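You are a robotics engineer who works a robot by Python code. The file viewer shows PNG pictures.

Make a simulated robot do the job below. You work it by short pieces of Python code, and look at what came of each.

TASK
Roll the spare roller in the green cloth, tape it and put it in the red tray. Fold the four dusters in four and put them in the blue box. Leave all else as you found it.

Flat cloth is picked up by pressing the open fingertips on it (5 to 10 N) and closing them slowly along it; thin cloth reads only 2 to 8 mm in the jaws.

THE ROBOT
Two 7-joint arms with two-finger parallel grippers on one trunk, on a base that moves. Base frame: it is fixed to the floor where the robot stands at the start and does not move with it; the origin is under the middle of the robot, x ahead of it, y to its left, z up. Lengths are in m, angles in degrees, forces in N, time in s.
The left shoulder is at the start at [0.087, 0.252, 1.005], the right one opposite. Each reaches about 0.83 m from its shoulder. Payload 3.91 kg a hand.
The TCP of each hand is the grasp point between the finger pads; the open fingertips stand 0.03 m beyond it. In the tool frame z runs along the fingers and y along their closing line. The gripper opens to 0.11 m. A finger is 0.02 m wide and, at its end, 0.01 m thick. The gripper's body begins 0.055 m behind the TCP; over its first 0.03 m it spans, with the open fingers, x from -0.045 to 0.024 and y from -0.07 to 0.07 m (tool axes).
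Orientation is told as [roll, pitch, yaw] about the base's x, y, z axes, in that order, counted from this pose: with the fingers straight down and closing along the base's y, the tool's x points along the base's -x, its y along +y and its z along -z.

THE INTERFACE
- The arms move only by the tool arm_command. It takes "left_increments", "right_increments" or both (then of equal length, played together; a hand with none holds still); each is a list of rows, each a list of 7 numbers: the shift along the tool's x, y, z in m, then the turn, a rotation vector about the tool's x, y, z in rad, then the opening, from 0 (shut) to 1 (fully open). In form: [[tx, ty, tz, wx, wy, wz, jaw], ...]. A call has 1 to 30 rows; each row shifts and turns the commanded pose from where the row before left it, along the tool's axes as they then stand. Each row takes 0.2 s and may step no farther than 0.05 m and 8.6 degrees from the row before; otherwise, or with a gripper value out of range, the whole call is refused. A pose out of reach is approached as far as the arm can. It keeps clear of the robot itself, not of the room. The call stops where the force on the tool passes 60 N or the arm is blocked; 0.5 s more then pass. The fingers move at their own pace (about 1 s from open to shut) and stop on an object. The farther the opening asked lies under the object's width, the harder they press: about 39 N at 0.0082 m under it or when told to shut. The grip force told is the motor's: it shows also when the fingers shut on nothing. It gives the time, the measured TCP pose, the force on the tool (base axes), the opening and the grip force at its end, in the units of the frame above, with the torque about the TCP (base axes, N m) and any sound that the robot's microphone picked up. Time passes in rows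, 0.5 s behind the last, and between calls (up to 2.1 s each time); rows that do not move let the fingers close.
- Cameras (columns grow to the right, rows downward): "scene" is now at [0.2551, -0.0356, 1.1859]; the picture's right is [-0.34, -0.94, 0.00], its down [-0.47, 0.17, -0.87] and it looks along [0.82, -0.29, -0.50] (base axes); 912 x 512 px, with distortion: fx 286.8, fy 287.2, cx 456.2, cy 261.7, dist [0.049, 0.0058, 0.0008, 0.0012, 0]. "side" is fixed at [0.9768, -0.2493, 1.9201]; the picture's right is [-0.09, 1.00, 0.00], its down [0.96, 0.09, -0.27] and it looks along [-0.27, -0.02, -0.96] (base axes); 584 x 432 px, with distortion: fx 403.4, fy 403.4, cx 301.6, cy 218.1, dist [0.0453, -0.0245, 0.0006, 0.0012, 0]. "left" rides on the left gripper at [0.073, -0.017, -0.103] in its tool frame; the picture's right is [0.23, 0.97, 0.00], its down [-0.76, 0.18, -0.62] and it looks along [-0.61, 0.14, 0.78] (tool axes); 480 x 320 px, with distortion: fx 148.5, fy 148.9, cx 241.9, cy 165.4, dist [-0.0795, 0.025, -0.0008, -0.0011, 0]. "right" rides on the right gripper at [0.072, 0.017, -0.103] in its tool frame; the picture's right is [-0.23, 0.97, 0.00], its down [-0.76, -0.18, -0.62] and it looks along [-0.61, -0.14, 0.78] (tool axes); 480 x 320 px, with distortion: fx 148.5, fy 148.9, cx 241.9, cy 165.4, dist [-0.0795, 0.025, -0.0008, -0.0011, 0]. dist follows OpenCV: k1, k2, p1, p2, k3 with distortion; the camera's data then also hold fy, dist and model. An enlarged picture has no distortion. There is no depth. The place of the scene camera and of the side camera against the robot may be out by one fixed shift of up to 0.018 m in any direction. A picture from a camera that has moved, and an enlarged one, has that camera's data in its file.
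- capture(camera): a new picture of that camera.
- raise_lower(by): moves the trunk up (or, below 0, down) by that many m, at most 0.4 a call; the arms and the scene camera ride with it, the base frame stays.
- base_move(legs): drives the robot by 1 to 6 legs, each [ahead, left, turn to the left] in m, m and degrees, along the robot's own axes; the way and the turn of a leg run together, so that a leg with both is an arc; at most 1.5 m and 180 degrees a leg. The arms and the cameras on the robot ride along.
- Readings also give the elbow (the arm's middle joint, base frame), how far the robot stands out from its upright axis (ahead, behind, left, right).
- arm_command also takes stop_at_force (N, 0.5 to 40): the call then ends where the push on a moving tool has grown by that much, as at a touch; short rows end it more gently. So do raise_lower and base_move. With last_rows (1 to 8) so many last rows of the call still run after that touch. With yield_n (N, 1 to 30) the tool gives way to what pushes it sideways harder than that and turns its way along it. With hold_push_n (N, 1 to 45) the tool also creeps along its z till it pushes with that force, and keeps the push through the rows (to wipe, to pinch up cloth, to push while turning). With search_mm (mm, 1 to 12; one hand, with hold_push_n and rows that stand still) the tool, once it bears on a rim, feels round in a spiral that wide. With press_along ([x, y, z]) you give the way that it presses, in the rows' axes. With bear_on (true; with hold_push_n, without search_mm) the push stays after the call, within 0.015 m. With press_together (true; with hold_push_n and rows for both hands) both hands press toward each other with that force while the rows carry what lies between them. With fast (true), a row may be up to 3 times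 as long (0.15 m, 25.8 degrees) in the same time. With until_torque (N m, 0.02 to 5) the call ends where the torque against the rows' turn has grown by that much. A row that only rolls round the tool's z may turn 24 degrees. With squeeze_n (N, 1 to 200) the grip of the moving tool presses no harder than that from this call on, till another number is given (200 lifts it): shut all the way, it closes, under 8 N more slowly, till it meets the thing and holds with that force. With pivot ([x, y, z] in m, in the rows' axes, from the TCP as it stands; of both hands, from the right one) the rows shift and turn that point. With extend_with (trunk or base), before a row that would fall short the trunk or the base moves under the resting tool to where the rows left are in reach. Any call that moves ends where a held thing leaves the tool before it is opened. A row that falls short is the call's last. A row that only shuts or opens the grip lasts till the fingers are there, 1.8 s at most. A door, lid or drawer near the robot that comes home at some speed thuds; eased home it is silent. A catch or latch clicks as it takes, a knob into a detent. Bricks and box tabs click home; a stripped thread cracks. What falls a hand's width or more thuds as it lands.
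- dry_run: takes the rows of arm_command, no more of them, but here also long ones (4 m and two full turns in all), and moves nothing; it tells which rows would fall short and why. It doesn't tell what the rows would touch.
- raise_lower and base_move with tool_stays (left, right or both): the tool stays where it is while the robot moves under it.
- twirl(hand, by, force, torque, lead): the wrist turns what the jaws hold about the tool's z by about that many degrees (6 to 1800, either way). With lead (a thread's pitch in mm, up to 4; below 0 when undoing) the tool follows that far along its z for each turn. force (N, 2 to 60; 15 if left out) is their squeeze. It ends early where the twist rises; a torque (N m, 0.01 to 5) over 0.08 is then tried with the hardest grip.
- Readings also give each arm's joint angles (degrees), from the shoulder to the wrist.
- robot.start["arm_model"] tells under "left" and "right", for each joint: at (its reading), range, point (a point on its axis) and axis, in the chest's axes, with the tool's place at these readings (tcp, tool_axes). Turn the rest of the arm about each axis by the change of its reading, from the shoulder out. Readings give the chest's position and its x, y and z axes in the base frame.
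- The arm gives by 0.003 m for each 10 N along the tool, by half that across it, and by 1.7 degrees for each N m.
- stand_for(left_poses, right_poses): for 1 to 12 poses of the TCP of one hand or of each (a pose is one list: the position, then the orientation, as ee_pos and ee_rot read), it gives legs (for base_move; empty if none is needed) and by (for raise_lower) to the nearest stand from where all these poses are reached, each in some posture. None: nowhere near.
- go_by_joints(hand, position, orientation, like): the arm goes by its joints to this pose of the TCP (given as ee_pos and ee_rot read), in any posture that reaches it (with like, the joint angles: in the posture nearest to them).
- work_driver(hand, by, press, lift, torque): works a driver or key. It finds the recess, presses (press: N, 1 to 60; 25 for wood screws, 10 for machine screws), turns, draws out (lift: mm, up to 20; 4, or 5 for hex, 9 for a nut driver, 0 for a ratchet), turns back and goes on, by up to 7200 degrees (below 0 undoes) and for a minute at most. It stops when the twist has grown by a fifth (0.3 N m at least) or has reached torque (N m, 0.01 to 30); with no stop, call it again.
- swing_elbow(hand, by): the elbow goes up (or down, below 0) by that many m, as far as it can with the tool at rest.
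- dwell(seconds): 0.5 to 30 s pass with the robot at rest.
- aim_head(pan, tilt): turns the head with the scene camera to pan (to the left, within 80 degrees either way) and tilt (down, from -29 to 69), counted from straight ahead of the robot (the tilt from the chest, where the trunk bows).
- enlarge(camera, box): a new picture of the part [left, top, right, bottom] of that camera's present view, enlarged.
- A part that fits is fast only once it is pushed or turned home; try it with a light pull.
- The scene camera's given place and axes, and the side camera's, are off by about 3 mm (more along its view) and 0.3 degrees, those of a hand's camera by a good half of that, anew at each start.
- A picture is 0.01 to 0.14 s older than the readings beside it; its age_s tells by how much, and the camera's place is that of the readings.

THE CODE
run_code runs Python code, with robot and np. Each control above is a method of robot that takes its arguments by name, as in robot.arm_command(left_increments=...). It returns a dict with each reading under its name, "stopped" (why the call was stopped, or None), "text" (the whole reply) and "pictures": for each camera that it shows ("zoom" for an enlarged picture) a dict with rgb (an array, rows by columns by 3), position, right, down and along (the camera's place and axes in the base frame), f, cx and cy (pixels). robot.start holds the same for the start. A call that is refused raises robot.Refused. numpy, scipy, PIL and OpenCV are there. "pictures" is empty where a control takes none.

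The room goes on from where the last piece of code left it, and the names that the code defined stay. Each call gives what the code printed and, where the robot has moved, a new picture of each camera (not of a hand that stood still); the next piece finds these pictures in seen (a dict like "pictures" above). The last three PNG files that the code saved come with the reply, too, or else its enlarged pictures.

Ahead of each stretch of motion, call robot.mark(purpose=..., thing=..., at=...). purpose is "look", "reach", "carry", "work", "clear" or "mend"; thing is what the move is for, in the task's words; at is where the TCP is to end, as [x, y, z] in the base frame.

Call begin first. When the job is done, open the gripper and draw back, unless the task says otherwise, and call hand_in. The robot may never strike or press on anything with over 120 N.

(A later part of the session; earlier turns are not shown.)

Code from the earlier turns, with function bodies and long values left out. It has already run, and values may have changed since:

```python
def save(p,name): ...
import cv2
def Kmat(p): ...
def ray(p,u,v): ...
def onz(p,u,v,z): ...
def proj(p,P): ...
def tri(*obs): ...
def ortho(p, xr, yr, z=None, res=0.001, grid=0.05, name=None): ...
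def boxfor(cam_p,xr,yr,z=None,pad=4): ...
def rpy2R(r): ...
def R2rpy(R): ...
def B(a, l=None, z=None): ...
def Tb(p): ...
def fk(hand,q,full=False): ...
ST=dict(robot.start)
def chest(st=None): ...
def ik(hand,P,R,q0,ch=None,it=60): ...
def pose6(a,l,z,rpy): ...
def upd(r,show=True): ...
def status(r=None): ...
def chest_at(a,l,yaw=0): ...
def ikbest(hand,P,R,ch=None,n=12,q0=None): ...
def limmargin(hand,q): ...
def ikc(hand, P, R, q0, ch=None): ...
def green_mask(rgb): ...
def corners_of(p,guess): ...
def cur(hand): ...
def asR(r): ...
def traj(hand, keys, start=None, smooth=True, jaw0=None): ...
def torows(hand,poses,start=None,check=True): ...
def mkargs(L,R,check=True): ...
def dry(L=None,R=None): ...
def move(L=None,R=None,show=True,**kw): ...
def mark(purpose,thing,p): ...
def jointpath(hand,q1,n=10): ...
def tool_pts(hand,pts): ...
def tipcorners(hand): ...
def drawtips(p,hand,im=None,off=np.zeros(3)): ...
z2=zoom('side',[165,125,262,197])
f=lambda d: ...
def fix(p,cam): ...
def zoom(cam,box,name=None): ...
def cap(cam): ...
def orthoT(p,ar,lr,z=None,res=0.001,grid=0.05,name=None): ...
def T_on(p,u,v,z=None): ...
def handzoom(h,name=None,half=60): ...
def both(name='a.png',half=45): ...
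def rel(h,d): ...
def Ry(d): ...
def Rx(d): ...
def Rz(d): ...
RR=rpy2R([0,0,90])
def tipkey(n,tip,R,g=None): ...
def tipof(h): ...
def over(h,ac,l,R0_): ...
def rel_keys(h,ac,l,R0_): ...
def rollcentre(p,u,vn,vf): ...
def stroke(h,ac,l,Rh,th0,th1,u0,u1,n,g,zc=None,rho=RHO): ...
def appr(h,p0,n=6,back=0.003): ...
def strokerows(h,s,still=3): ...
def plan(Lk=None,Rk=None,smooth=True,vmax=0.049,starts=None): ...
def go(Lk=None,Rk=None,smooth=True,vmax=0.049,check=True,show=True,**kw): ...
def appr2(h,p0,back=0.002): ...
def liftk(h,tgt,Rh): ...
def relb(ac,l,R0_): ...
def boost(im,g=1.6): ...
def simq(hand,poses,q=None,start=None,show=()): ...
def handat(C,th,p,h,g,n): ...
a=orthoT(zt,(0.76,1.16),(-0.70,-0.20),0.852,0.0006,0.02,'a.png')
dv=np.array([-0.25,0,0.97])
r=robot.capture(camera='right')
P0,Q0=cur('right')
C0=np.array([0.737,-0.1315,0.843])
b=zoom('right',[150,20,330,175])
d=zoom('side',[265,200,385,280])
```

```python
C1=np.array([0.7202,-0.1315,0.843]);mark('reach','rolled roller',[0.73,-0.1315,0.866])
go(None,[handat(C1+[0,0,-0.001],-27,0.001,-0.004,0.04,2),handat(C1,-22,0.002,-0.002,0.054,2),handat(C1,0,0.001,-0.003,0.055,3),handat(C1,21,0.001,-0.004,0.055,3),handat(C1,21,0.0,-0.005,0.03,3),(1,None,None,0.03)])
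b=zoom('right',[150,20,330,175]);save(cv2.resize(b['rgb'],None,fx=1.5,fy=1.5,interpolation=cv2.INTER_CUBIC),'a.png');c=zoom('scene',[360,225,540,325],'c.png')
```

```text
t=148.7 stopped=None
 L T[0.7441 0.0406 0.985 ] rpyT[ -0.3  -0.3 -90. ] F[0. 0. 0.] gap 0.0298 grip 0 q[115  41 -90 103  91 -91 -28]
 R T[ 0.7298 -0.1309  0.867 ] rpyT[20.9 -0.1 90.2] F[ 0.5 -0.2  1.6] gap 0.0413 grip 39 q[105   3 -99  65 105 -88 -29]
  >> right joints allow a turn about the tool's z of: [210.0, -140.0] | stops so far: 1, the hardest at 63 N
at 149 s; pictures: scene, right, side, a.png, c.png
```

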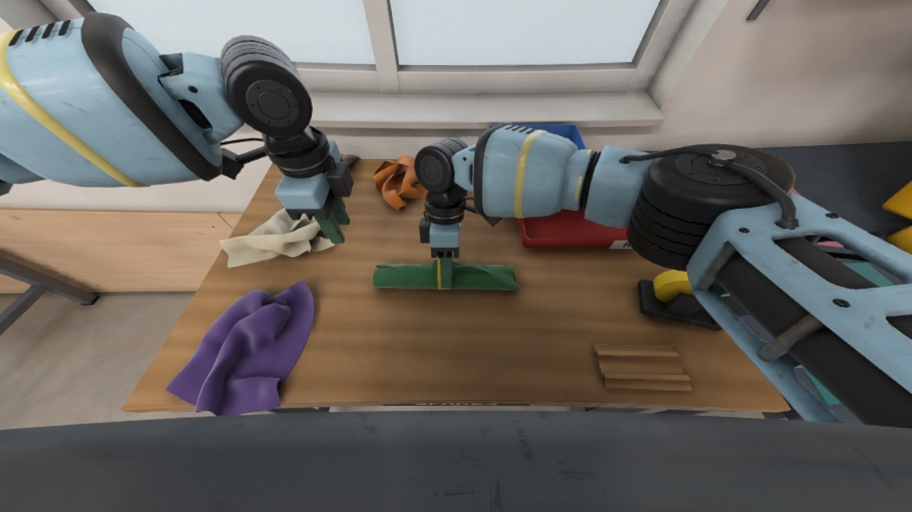

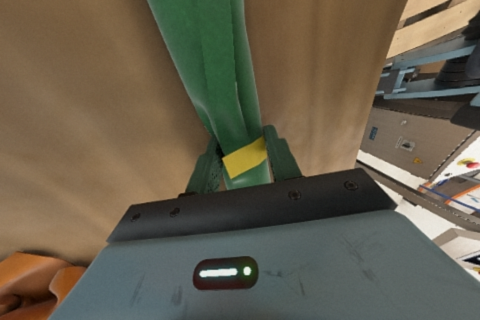

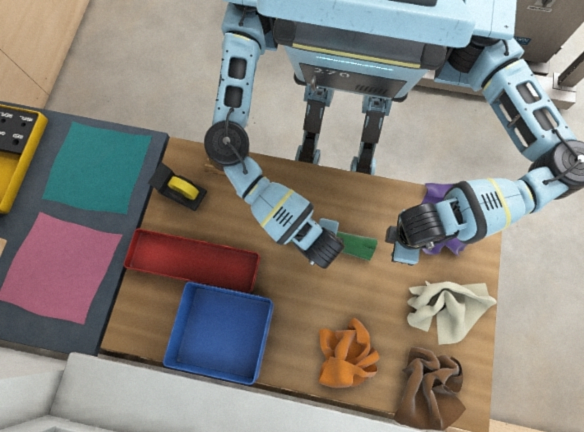

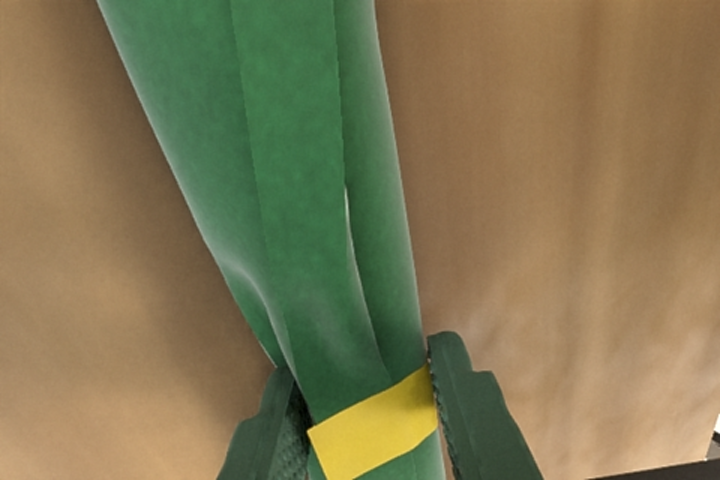

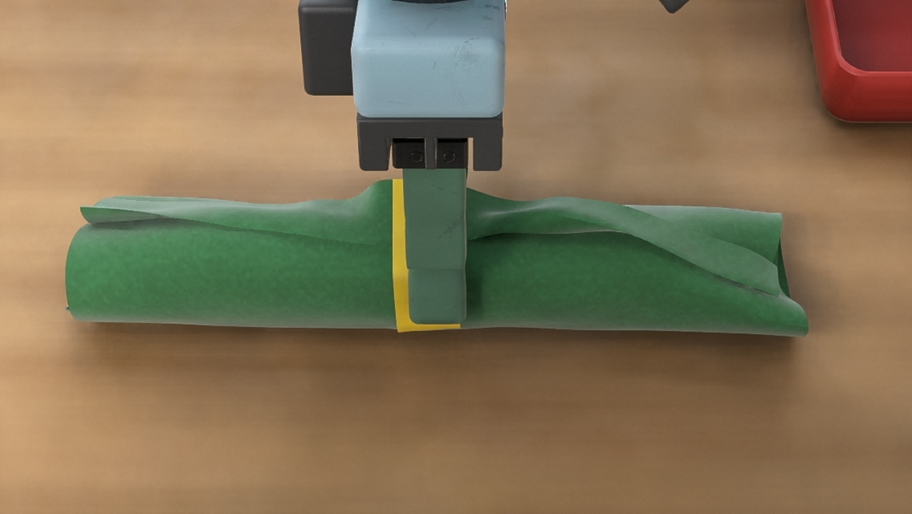

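```python
mark('mend','rolled roller',[0.745,-0.1315,0.91])
go(None,[handat(C1,20,0.0,-0.004,0.045,2),handat(C1,19,0.001,0.002,0.062,2),handat(C1,19,0.003,0.042,0.068,3)])
c=zoom('scene',[360,225,540,325],'c.png');d=zoom('side',[265,200,385,290]);orthoT(d,(0.66,0.82),(-0.3,0.04),0.843,0.0003,0.02,'b.png');
b=zoom('right',[150,50,330,175]);save(cv2.resize(b['rgb'],None,fx=1.5,fy=1.5,interpolation=cv2.INTER_CUBIC),'a.png')
```

```text
t=150.8 stopped=None
 L T[0.7444 0.0404 0.985 ] rpyT[ -0.3  -0.3 -90. ] F[ 0.  -0.3  0. ] gap 0.0298 grip 0 q[115  41 -90 104  91 -91 -28]
 R T[ 0.7465 -0.1317  0.9094] rpyT[19.3  0.  89.9] F[-0.3 -0.3 -0.5] gap 0.0688 grip 0 q[109   3 -97  64 106 -91 -29]
  >> right joints allow a turn about the tool's z of: [210.0, -140.0] | stops so far: 1, the hardest at 63 N
at 151 s; pictures: scene, right, side, c.png, b.png, a.png
```

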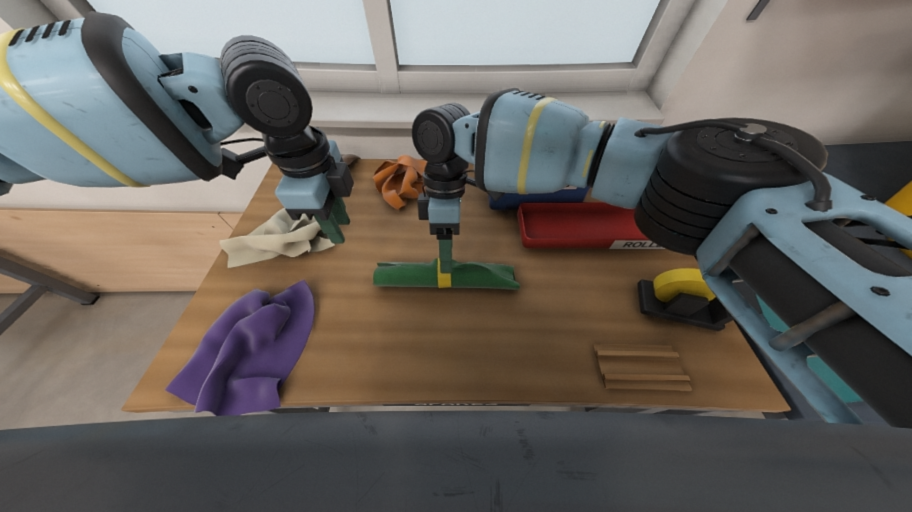

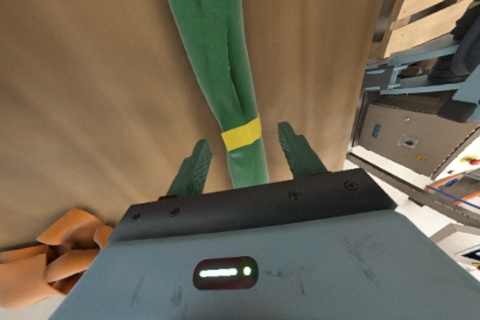

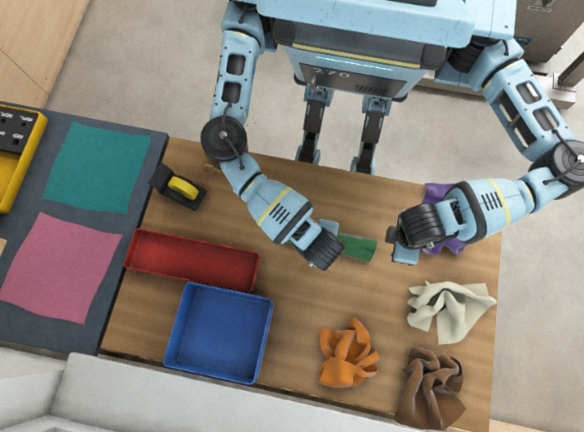

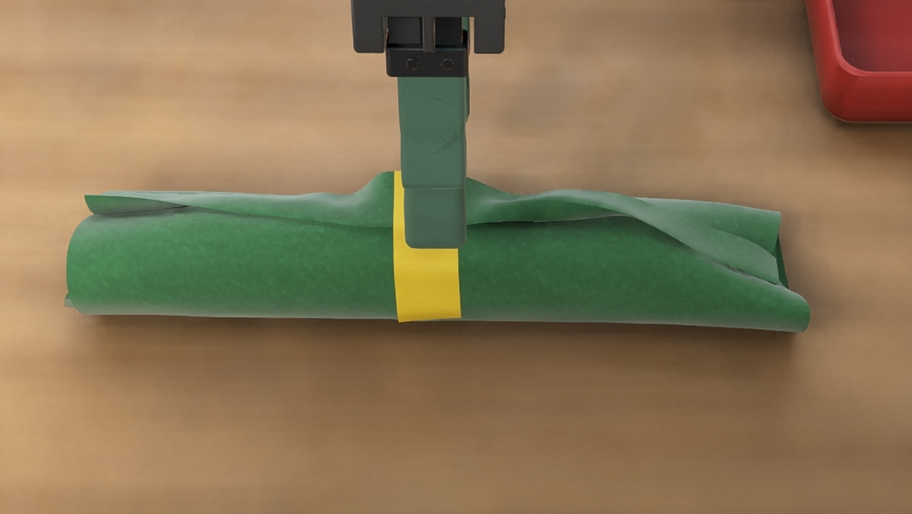

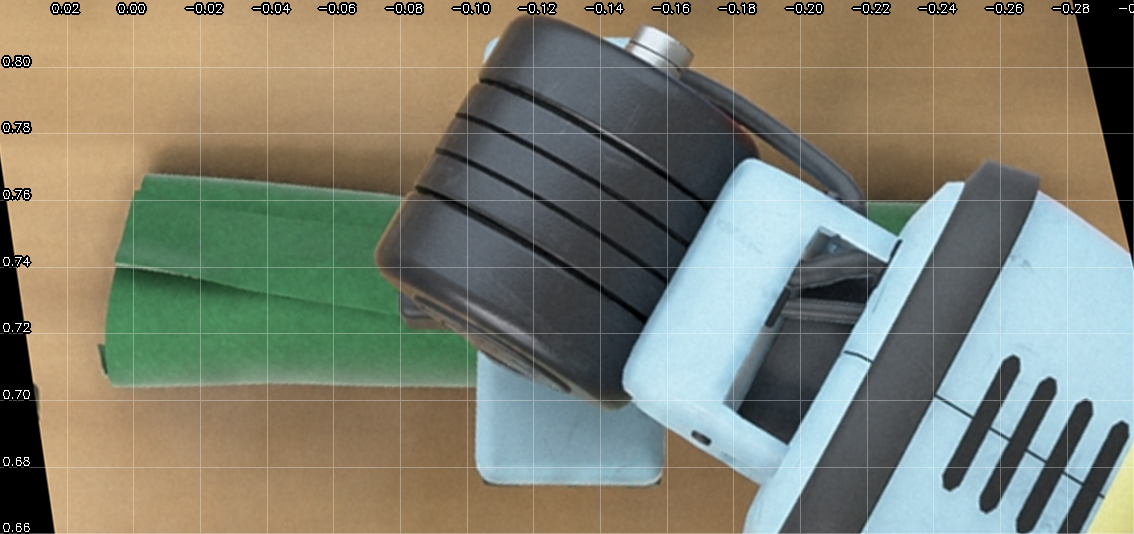

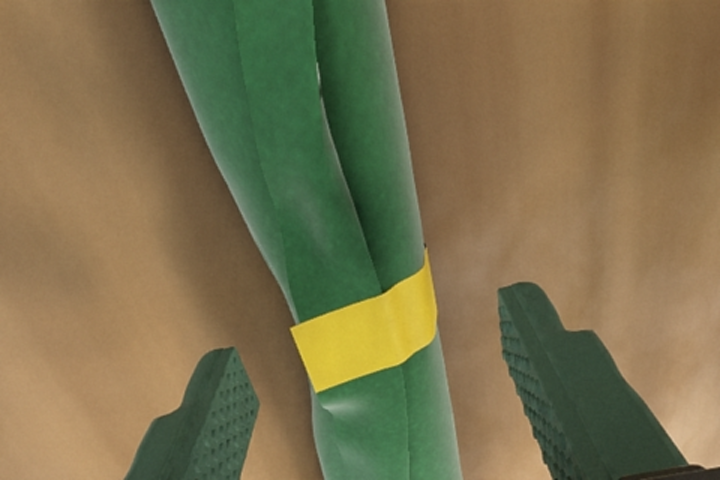

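```python
ac=0.7265
sr,ph=stroke('right',ac,-0.1305,RR,24,-30,-0.013,0.016,15,0.016,zc=0.8425,rho=0.022);print(ph)
mark('work','rolled roller',sr[-1][0])
P,Q,j=sr[0]
go(None,[(3,P-0.019*Q[:,2],Q,0.016),(1,P-0.008*Q[:,2],Q,0.016)])
go(None,[(3,P+0.006*Q[:,2],Q,0.016)],stop_at_force=3);print(cur('right')[0],P)
if abs(np.linalg.norm(cur('right')[0]-P))<0.004:
    r=robot.arm_command(right_increments=strokerows('right',sr,3),hold_push_n=5);upd(r);print(tipof('right'),sr[-1][0])
b=zoom('right',[150,20,330,175]);save(cv2.resize(b['rgb'],None,fx=1.5,fy=1.5,interpolation=cv2.INTER_CUBIC),'a.png');d=zoom('side',[265,185,390,275]);orthoT(d,(0.62,0.76),(-0.3,0.04),0.843,0.0003,0.02,'b.png');
a=zoom('left',[160,105,270,185]);save(cv2.resize(a['rgb'],None,fx=1.5,fy=1.5,interpolation=cv2.INTER_CUBIC),'c.png')
```

```text
-129.52625481269942
t=152.1 stopped=None
 L T[0.7444 0.0404 0.9849] rpyT[ -0.3  -0.3 -90. ] F[-0.2 -0.1  0.1] gap 0.0298 grip 0 q[114  41 -90 103  91 -91 -28]
 R T[ 0.7625 -0.1303  0.892 ] rpyT[23.6  0.  89.9] F[ 0.1 -0.3 -0.6] gap 0.0157 grip 0 q[107  -2 -98  50 108 -94 -38]
  >> right joints allow a turn about the tool's z of: [220.0, -130.0] | stops so far: 1, the hardest at 63 N
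t=153.4 stopped=stopped in row 3 (right hand): the force on the tool changed by as much as was asked; the commanded pose now lies on the row's line, as far along as the tool got
 L T[0.7442 0.0404 0.985 ] rpyT[ -0.3  -0.3 -90. ] F[ 0.  -0.2 -0.3] gap 0.0298 grip 0 q[114  41 -90 103  91 -91 -28]
 R T[ 0.7583 -0.1308  0.883 ] rpyT[24.1  0.  89.8] F[ 0.3 -0.2  0.6] gap 0.0157 grip 0 q[106  -2 -98  51 108 -94 -37]
  >> right joints allow a turn about the tool's z of: [220.0, -130.0] | stops so far: 1, the hardest at 63 N | stopped in row 3 (right hand): the force on the tool changed by as much as was asked; the commanded pose now lies on the row's line, as far along as the tool got
[ 0.7583 -0.1308  0.883 ] [ 0.7595 -0.1305  0.8847]
t=157.4 stopped=None
 L T[0.744  0.0404 0.9853] rpyT[ -0.3  -0.3 -90. ] F[ 0.  -0.3 -0.1] gap 0.0298 grip 0 q[114  41 -90 103  91 -91 -28]
 R T[ 0.6356 -0.1308  0.8744] rpyT[-29.9   0.   90.1] F[-0.8 -0.1  2.3] gap 0.0157 grip 1 q[ 113    5 -114  119   51  -84   32]
[ 0.6506 -0.1308  0.8484] [ 0.6369 -0.1305  0.8795]
at 158 s; pictures: scene, right, side, a.png, b.png, c.png
```

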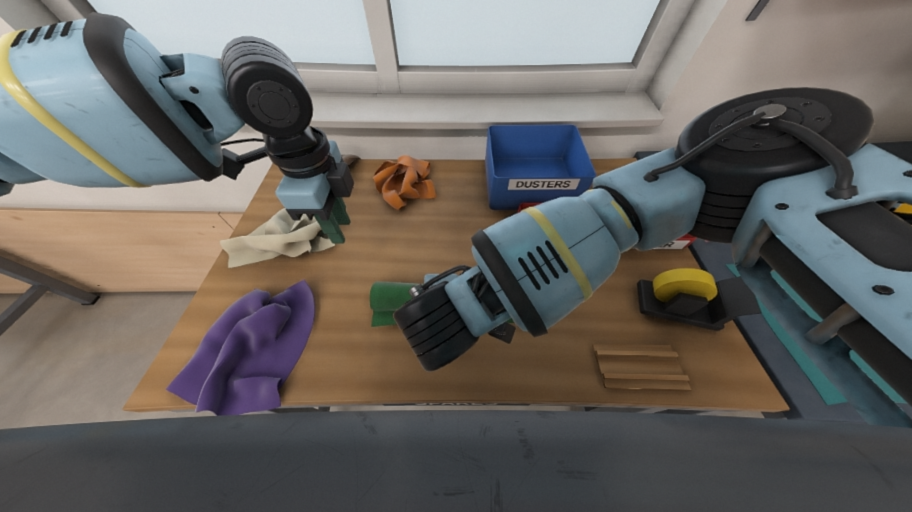

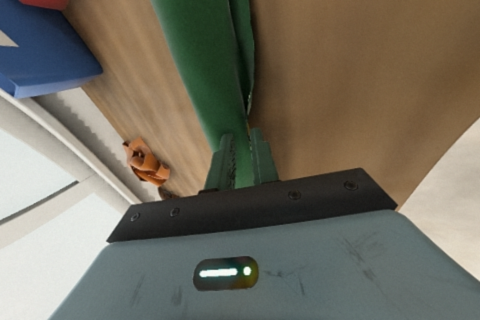

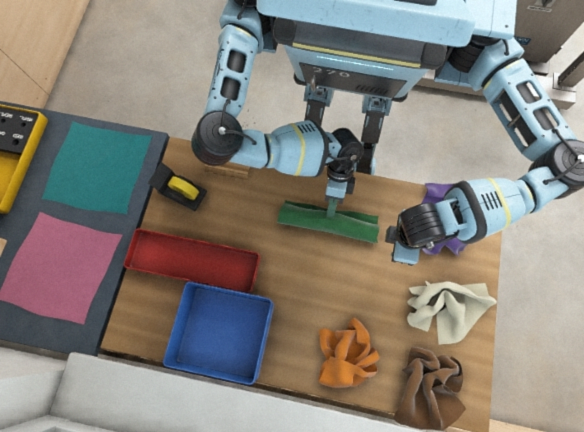

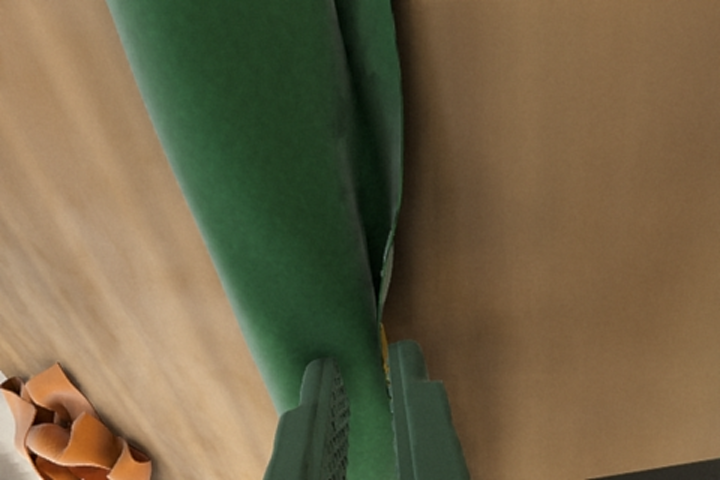

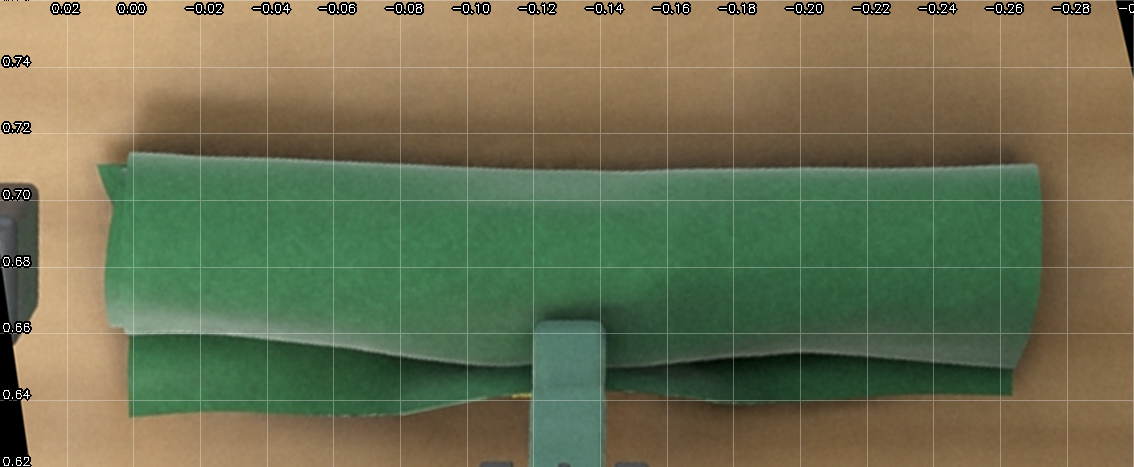

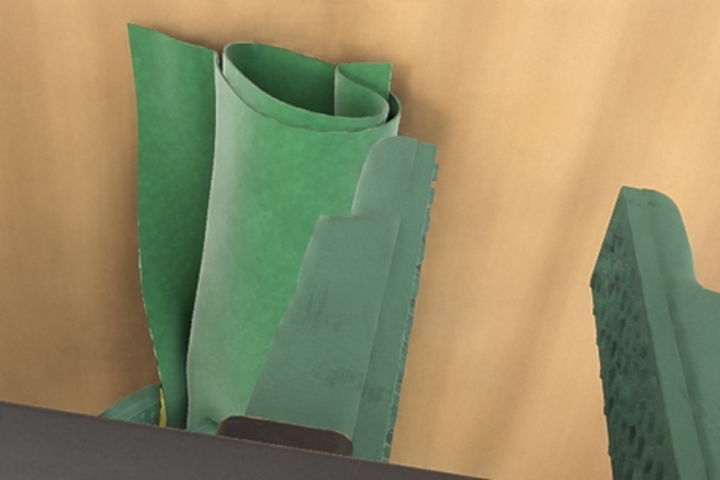

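```python
mark('reach','rolled roller',[0.69,-0.1315,0.866])
C2=np.array([0.682,-0.1315,0.843])
go(None,[(3,rel('right',0.004*dv),None,0.016),(2,rel('right',[0.0,0,0.022]),Ry(-24)@RR,0.025),handat(C2,16,0.0,0.046,0.076,5)])
c=zoom('scene',[355,245,545,350],'c.png');d=zoom('side',[265,185,390,275]);orthoT(d,(0.62,0.78),(-0.3,0.04),0.843,0.0003,0.02,'b.png');
b=zoom('right',[150,50,330,175]);save(cv2.resize(drawtips(b,'right'),None,fx=1.5,fy=1.5,interpolation=cv2.INTER_CUBIC),'a.png')
```

```text
t=160.0 stopped=None
 L T[0.7445 0.0404 0.9849] rpyT[ -0.3  -0.3 -90. ] F[-0.1 -0.4  0. ] gap 0.0298 grip 0 q[114  41 -90 103  91 -90 -28]
 R T[ 0.7034 -0.1316  0.9147] rpyT[16.4  0.2 90.3] F[-0.1  0.  -0.3] gap 0.0758 grip 0 q[110   8 -97  80 103 -87 -19]
  >> right joints allow a turn about the tool's z of: [210.0, -150.0] | stops so far: 1, the hardest at 63 N
at 160 s; pictures: scene, right, side, c.png, b.png, a.png
```

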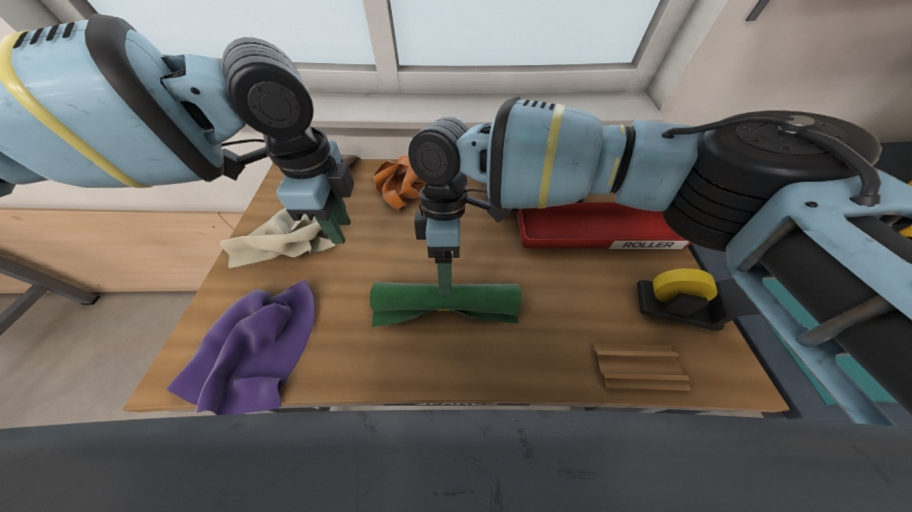

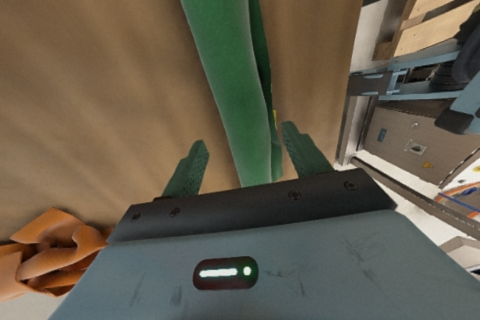

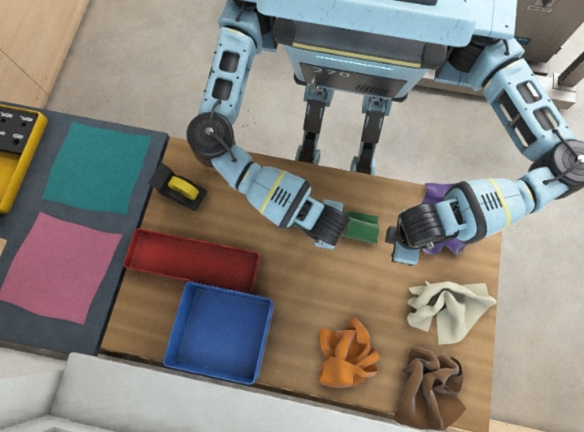

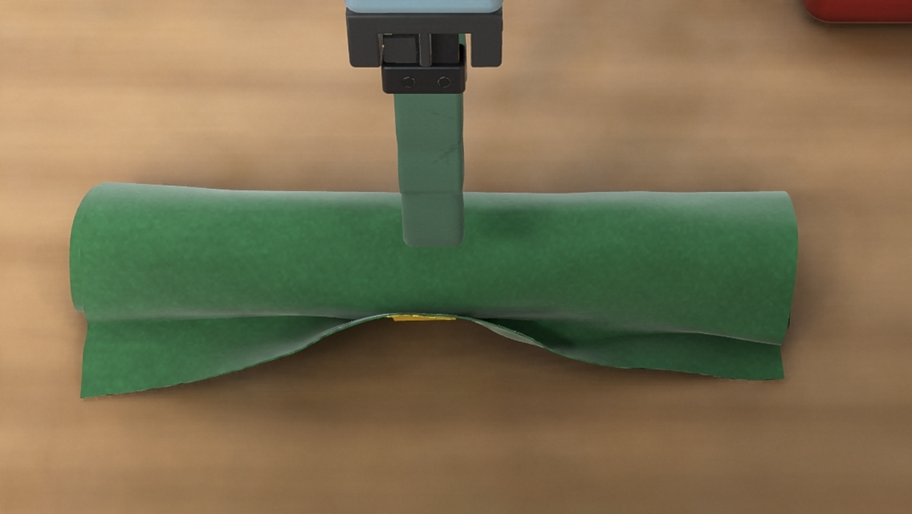

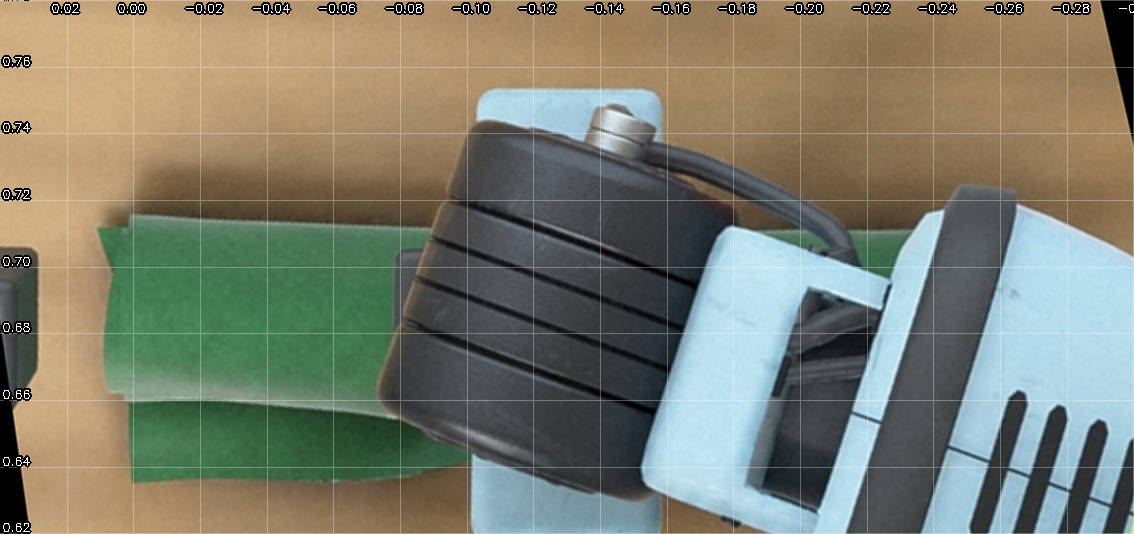

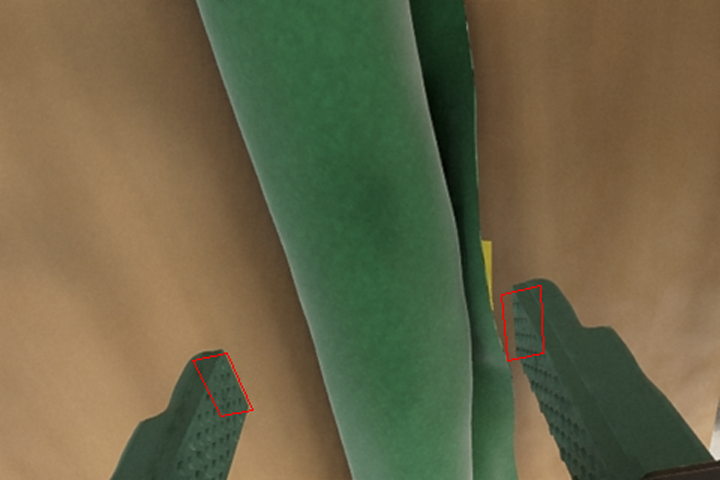

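```python
C2=np.array([0.683,-0.1315,0.843])
go(None,[handat(C2,16,-0.002,0.02,0.076,2),handat(C2,16,-0.002,-0.005,0.072,3),handat(C2,16,0.0,-0.005,0.03,3),(1,None,None,0.03)])
assert 0.038<ST['right_finger_gap']<0.048
mark('carry','rolled roller',[0.855,-0.471,0.87])
go(None,[handat([0.686,-0.135,0.885],12,0,-0.005,0.03,3),handat([0.76,-0.29,0.925],-6,0,-0.005,0.03,6),handat([0.838,-0.455,0.915],-20,0,-0.005,0.03,6),handat([0.848,-0.471,0.888],-22,0,-0.005,0.03,2)])
c=zoom('scene',[500,180,720,300],'c.png');d=zoom('side',[110,210,280,310],'b.png');
b=cap('right');save(cv2.resize(b['rgb'],None,fx=2,fy=2,interpolation=cv2.INTER_CUBIC),'a.png')
```

```text
t=163.3 stopped=None
 L T[0.7442 0.0404 0.9851] rpyT[ -0.3  -0.3 -90. ] F[-0.1 -0.2 -0.1] gap 0.0298 grip 0 q[114  41 -90 103  91 -91 -28]
 R T[ 0.6897 -0.1311  0.8676] rpyT[15.7 -0.3 89.8] F[-0.1 -0.5  2.8] gap 0.0422 grip 39 q[ 106    8 -100   82   99  -82  -17]
  >> right joints allow a turn about the tool's z of: [190.0, -150.0] | stops so far: 1, the hardest at 63 N
t=167.2 stopped=None
 L T[0.7445 0.0402 0.9851] rpyT[ -0.3  -0.3 -90. ] F[-0.1 -0.3  0. ] gap 0.0298 grip 0 q[114  41 -90 103  91 -91 -28]
 R T[ 0.838  -0.4718  0.9111] rpyT[-22.1  -0.1  89.9] F[-0.3  0.2 -3.2] gap 0.0422 grip 39 q[ 114   54 -104   96   72  -61  -41]
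  >> right joints allow a turn about the tool's z of: [220.0, -130.0] | stops so far: 1, the hardest at 63 N
at 168 s; pictures: scene, right, side, c.png, b.png, a.png
```

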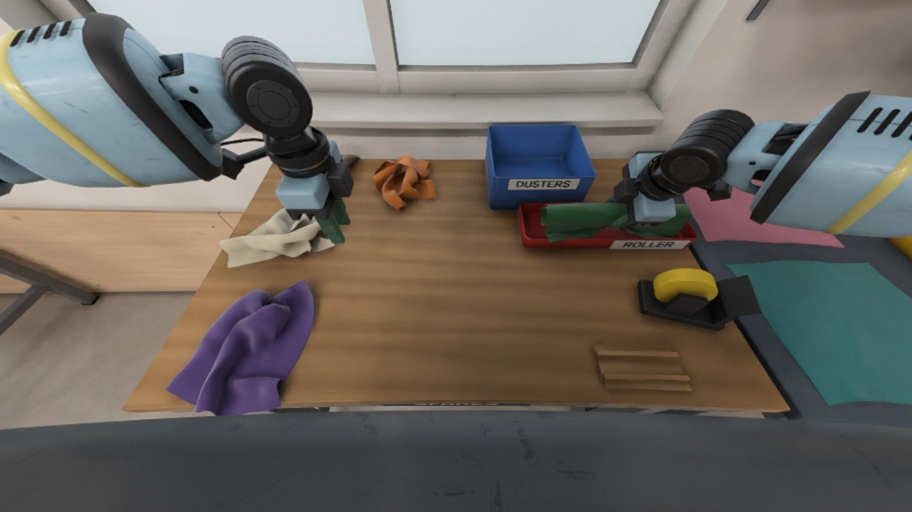

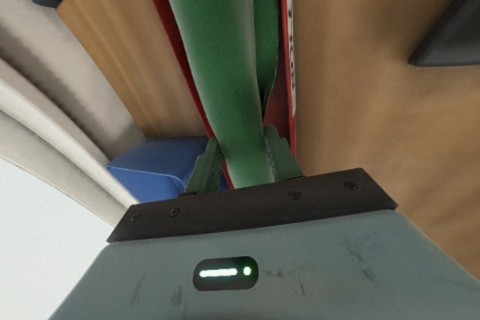

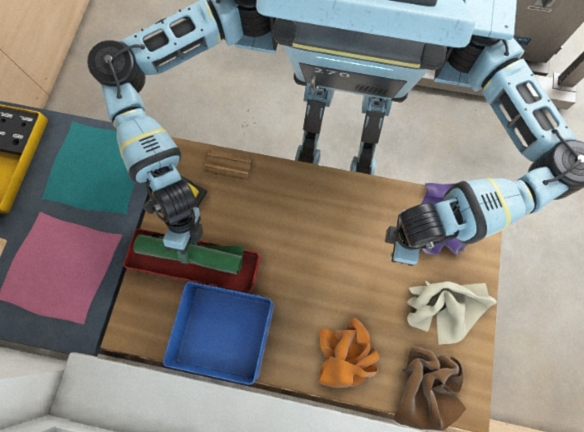

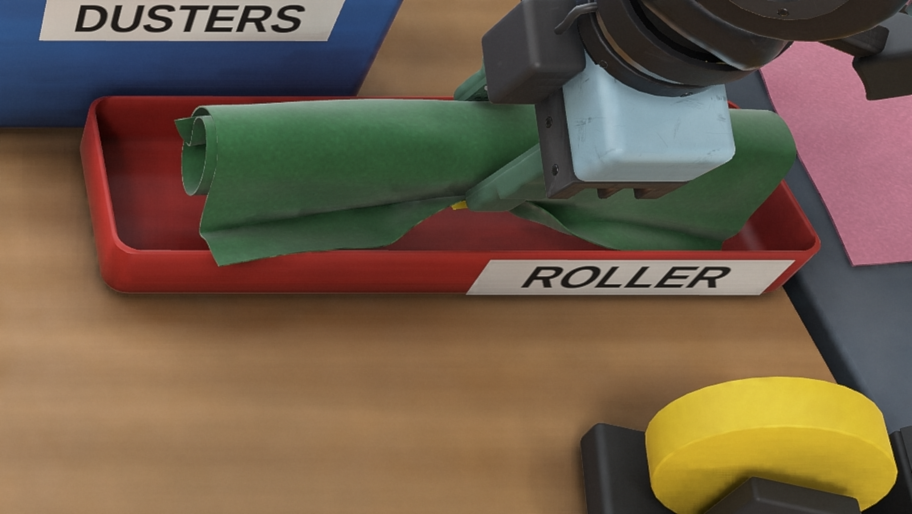

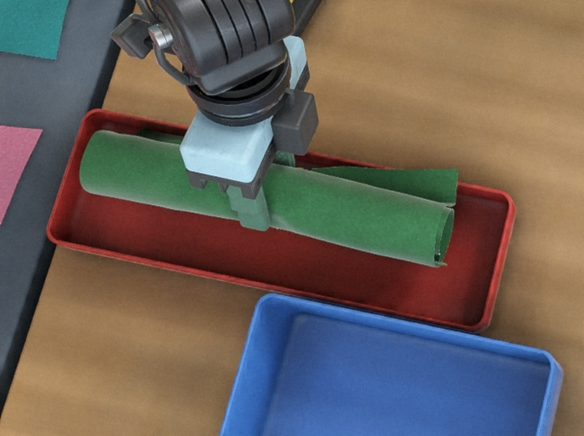

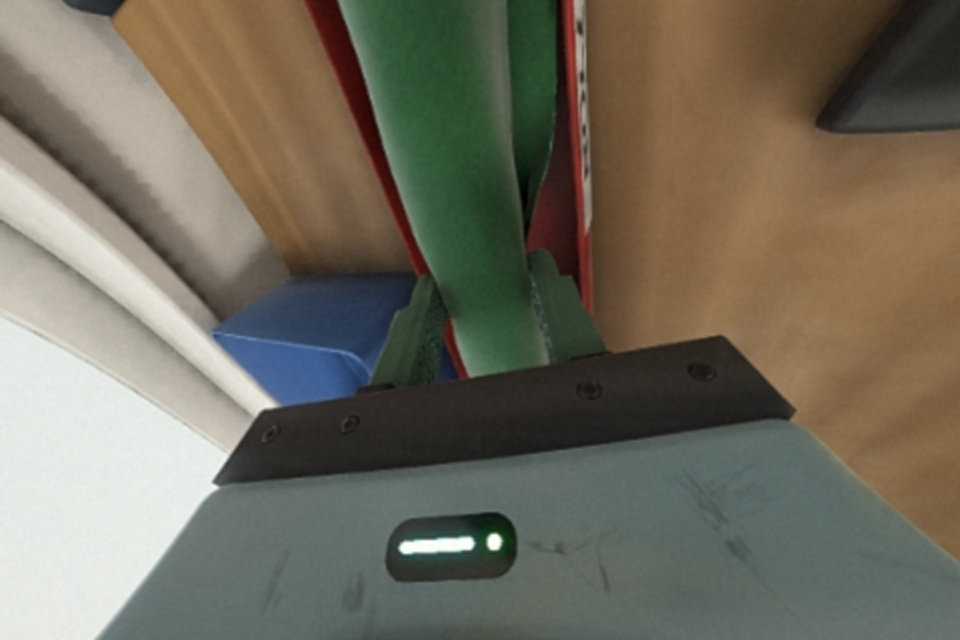

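```python
go(None,[handat([0.870,-0.471,0.884],-22,0,-0.005,0.03,3),handat([0.867,-0.471,0.866],-22,0,-0.005,0.03,2),handat([0.865,-0.471,0.857],-22,0,-0.005,0.03,1)])
go(None,[handat([0.865,-0.471,0.840],-22,0,-0.005,0.03,4)],stop_at_force=4)
c=zoom('scene',[500,180,720,300],'c.png');d=zoom('side',[110,210,280,310],'b.png');
b=cap('right');save(cv2.resize(b['rgb'],None,fx=2,fy=2,interpolation=cv2.INTER_CUBIC),'a.png')
```

```text
t=169.2 stopped=None
 L T[0.7445 0.0402 0.985 ] rpyT[ -0.3  -0.3 -90. ] F[-0.2 -0.4  0.1] gap 0.0298 grip 0 q[114  41 -90 103  91 -91 -28]
 R T[ 0.856  -0.471   0.8804] rpyT[-22.1  -0.1  89.9] F[-0.1  0.1 -2.5] gap 0.0422 grip 39 q[ 110   51 -103   90   71  -58  -43]
  >> right joints allow a turn about the tool's z of: [220.0, -130.0] | stops so far: 1, the hardest at 63 N
t=170.8 stopped=stopped in row 4 (right hand): the force on the tool changed by as much as was asked; the commanded pose now lies on the row's line, as far along as the tool got
 L T[0.7443 0.0404 0.9849] rpyT[ -0.3  -0.3 -90. ] F[-0.3 -0.4 -0.1] gap 0.0298 grip 0 q[114  41 -90 103  91 -91 -28]
 R T[ 0.8557 -0.4707  0.872 ] rpyT[-22.    0.3  89.9] F[-0.2 -0.1 -1.3] gap 0.0422 grip 39 q[ 109   50 -103   90   70  -57  -42]
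  >> right joints allow a turn about the tool's z of: [220.0, -130.0] | stops so far: 1, the hardest at 63 N | stopped in row 4 (right hand): the force on the tool changed by as much as was asked; the commanded pose now lies on the row's line, as far along as the tool got
at 171 s; pictures: scene, right, side, c.png, b.png, a.png
```

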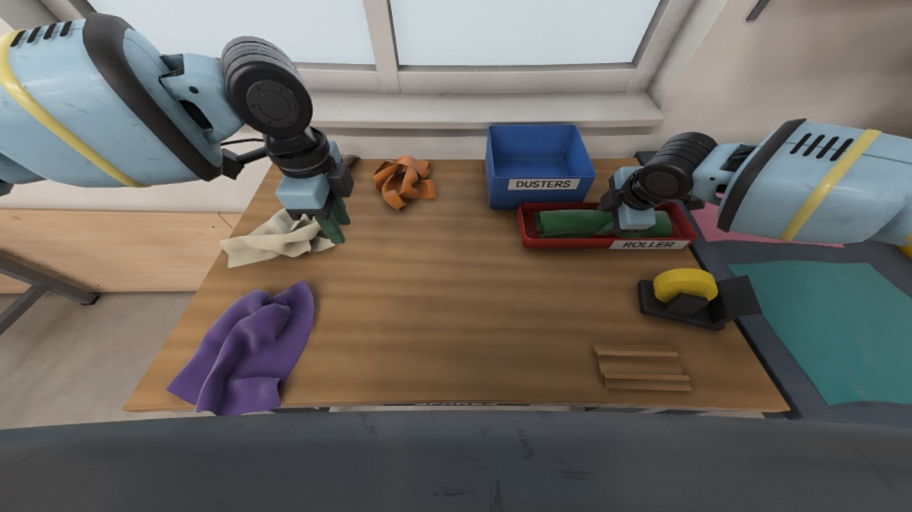

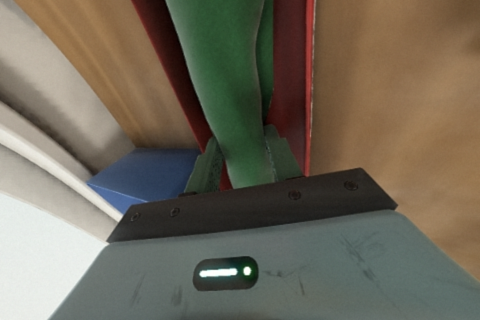

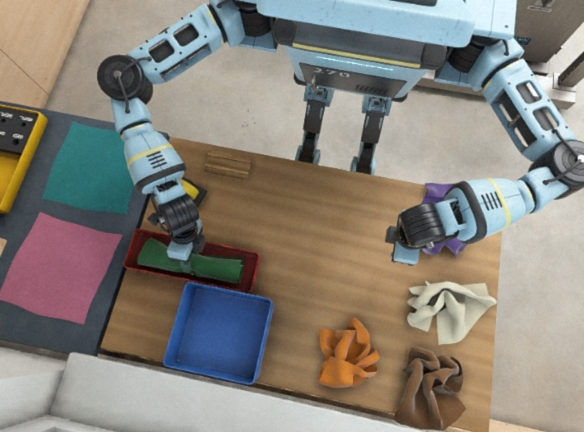

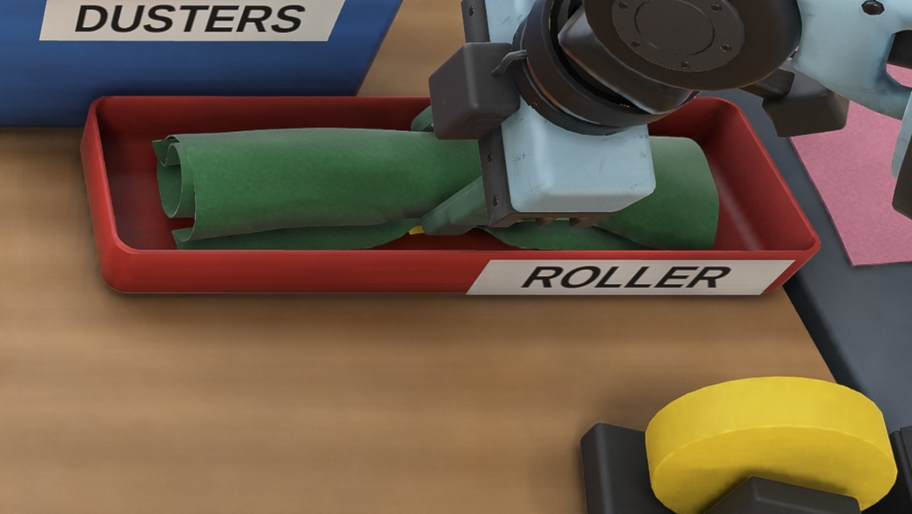

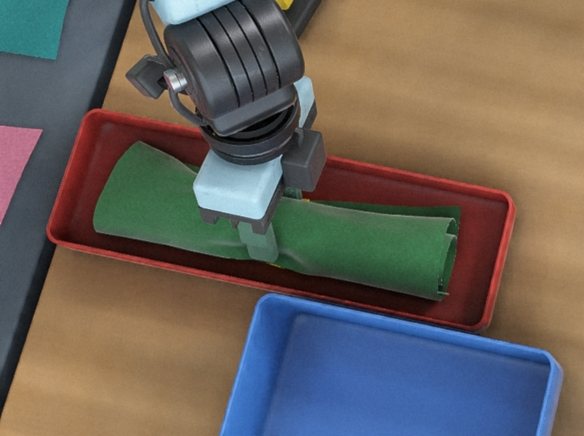

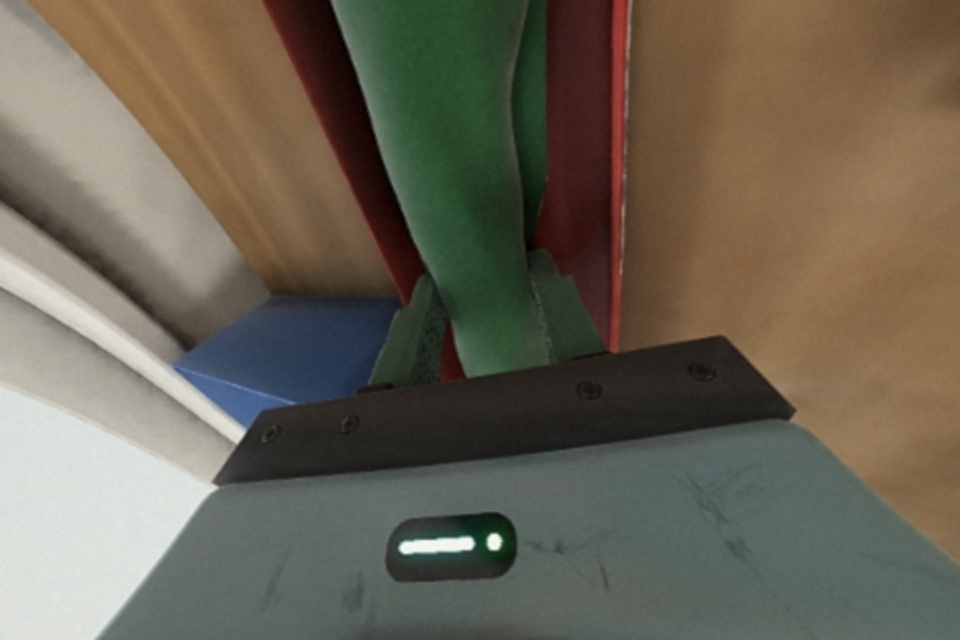

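```python
P0,Q0=cur('right');mark('clear','rolled roller',P0-0.09*Q0[:,2])
go(None,[(3,P0+np.array([0,0,-0.0005]),None,0.046),(2,P0-0.001*Q0[:,2],None,0.055),(3,P0-0.03*Q0[:,2]+np.array([0.002,0,0]),None,0.057),(4,[0.79,-0.44,0.975],Ry(-12)@RR,0.05)])
c=zoom('scene',[500,180,720,300],'c.png');d=zoom('side',[110,210,280,310],'b.png');
b=cap('right');save(cv2.resize(b['rgb'],None,fx=2,fy=2,interpolation=cv2.INTER_CUBIC),'a.png')
```

```text
t=174.0 stopped=None
 L T[0.7444 0.0402 0.9849] rpyT[ -0.3  -0.3 -90. ] F[-0.1 -0.3 -0.2] gap 0.0298 grip 0 q[114  41 -90 103  91 -90 -28]
 R T[ 0.7894 -0.4404  0.9747] rpyT[-11.9   0.   90. ] F[ 0.  -0.1 -0.1] gap 0.0493 grip 0 q[ 120   54 -100  103   84  -77  -40]
  >> right joints allow a turn about the tool's z of: [210.0, -130.0] | stops so far: 1, the hardest at 63 N
at 174 s; pictures: scene, right, side, c.png, b.png, a.png
```

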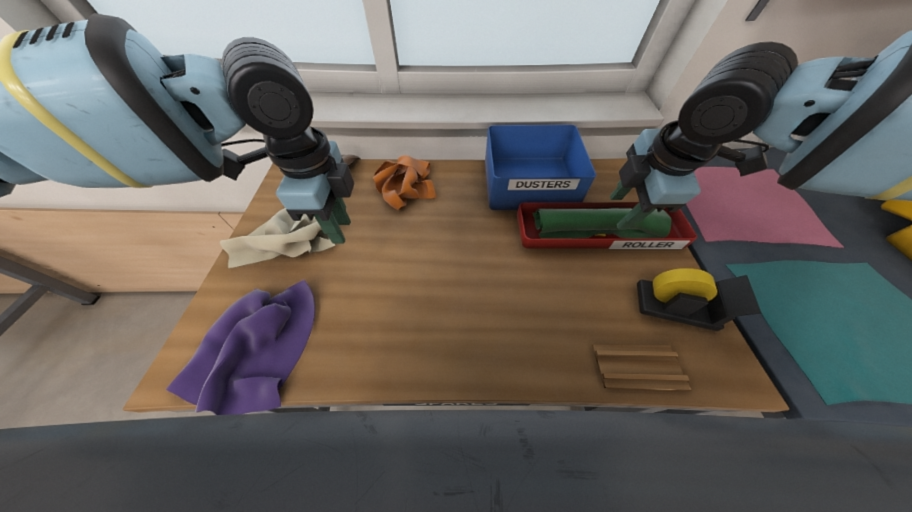

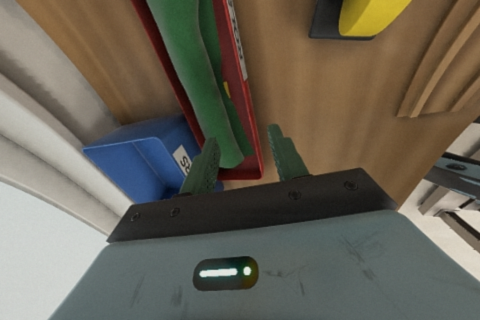

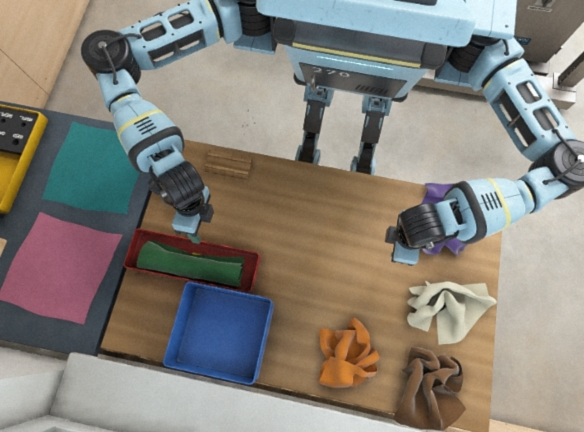

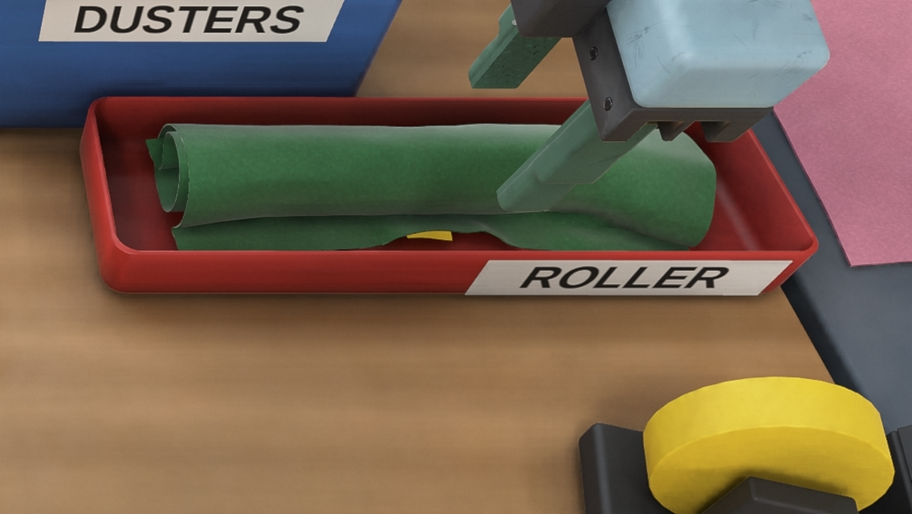

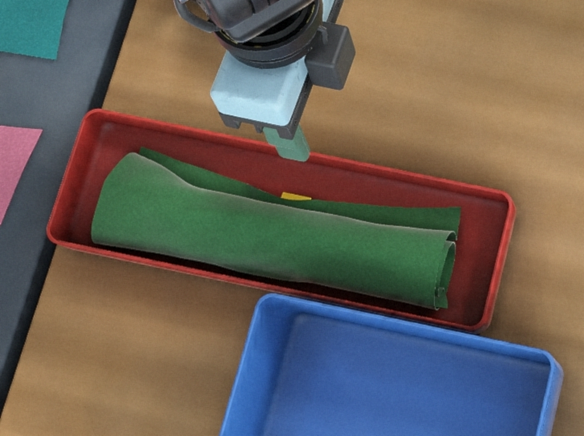

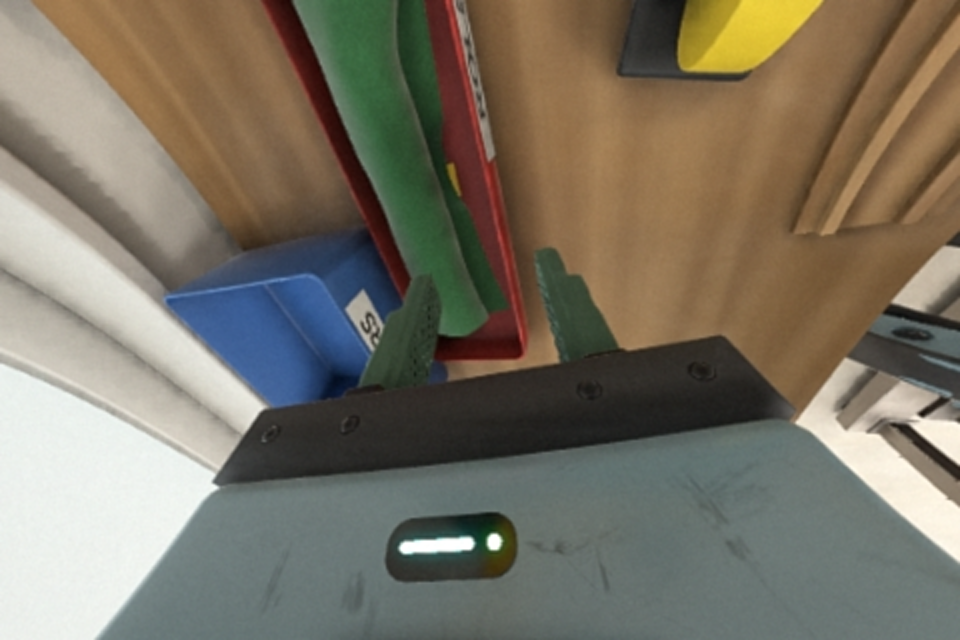

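```python
zp1=zoom('scene',[130,270,380,420],'a.png')
zp2=zoom('left',[60,0,300,110]);save(cv2.resize(zp2['rgb'],None,fx=2,fy=2,interpolation=cv2.INTER_CUBIC),'b.png')
zp3=fix(z2,'side') if z2['rgb'].shape[0]==436 and False else None
zp3=zoom('side',[400,170,500,260],'c.png')
```

```text
at 174 s; pictures: a.png, b.png, c.png
```

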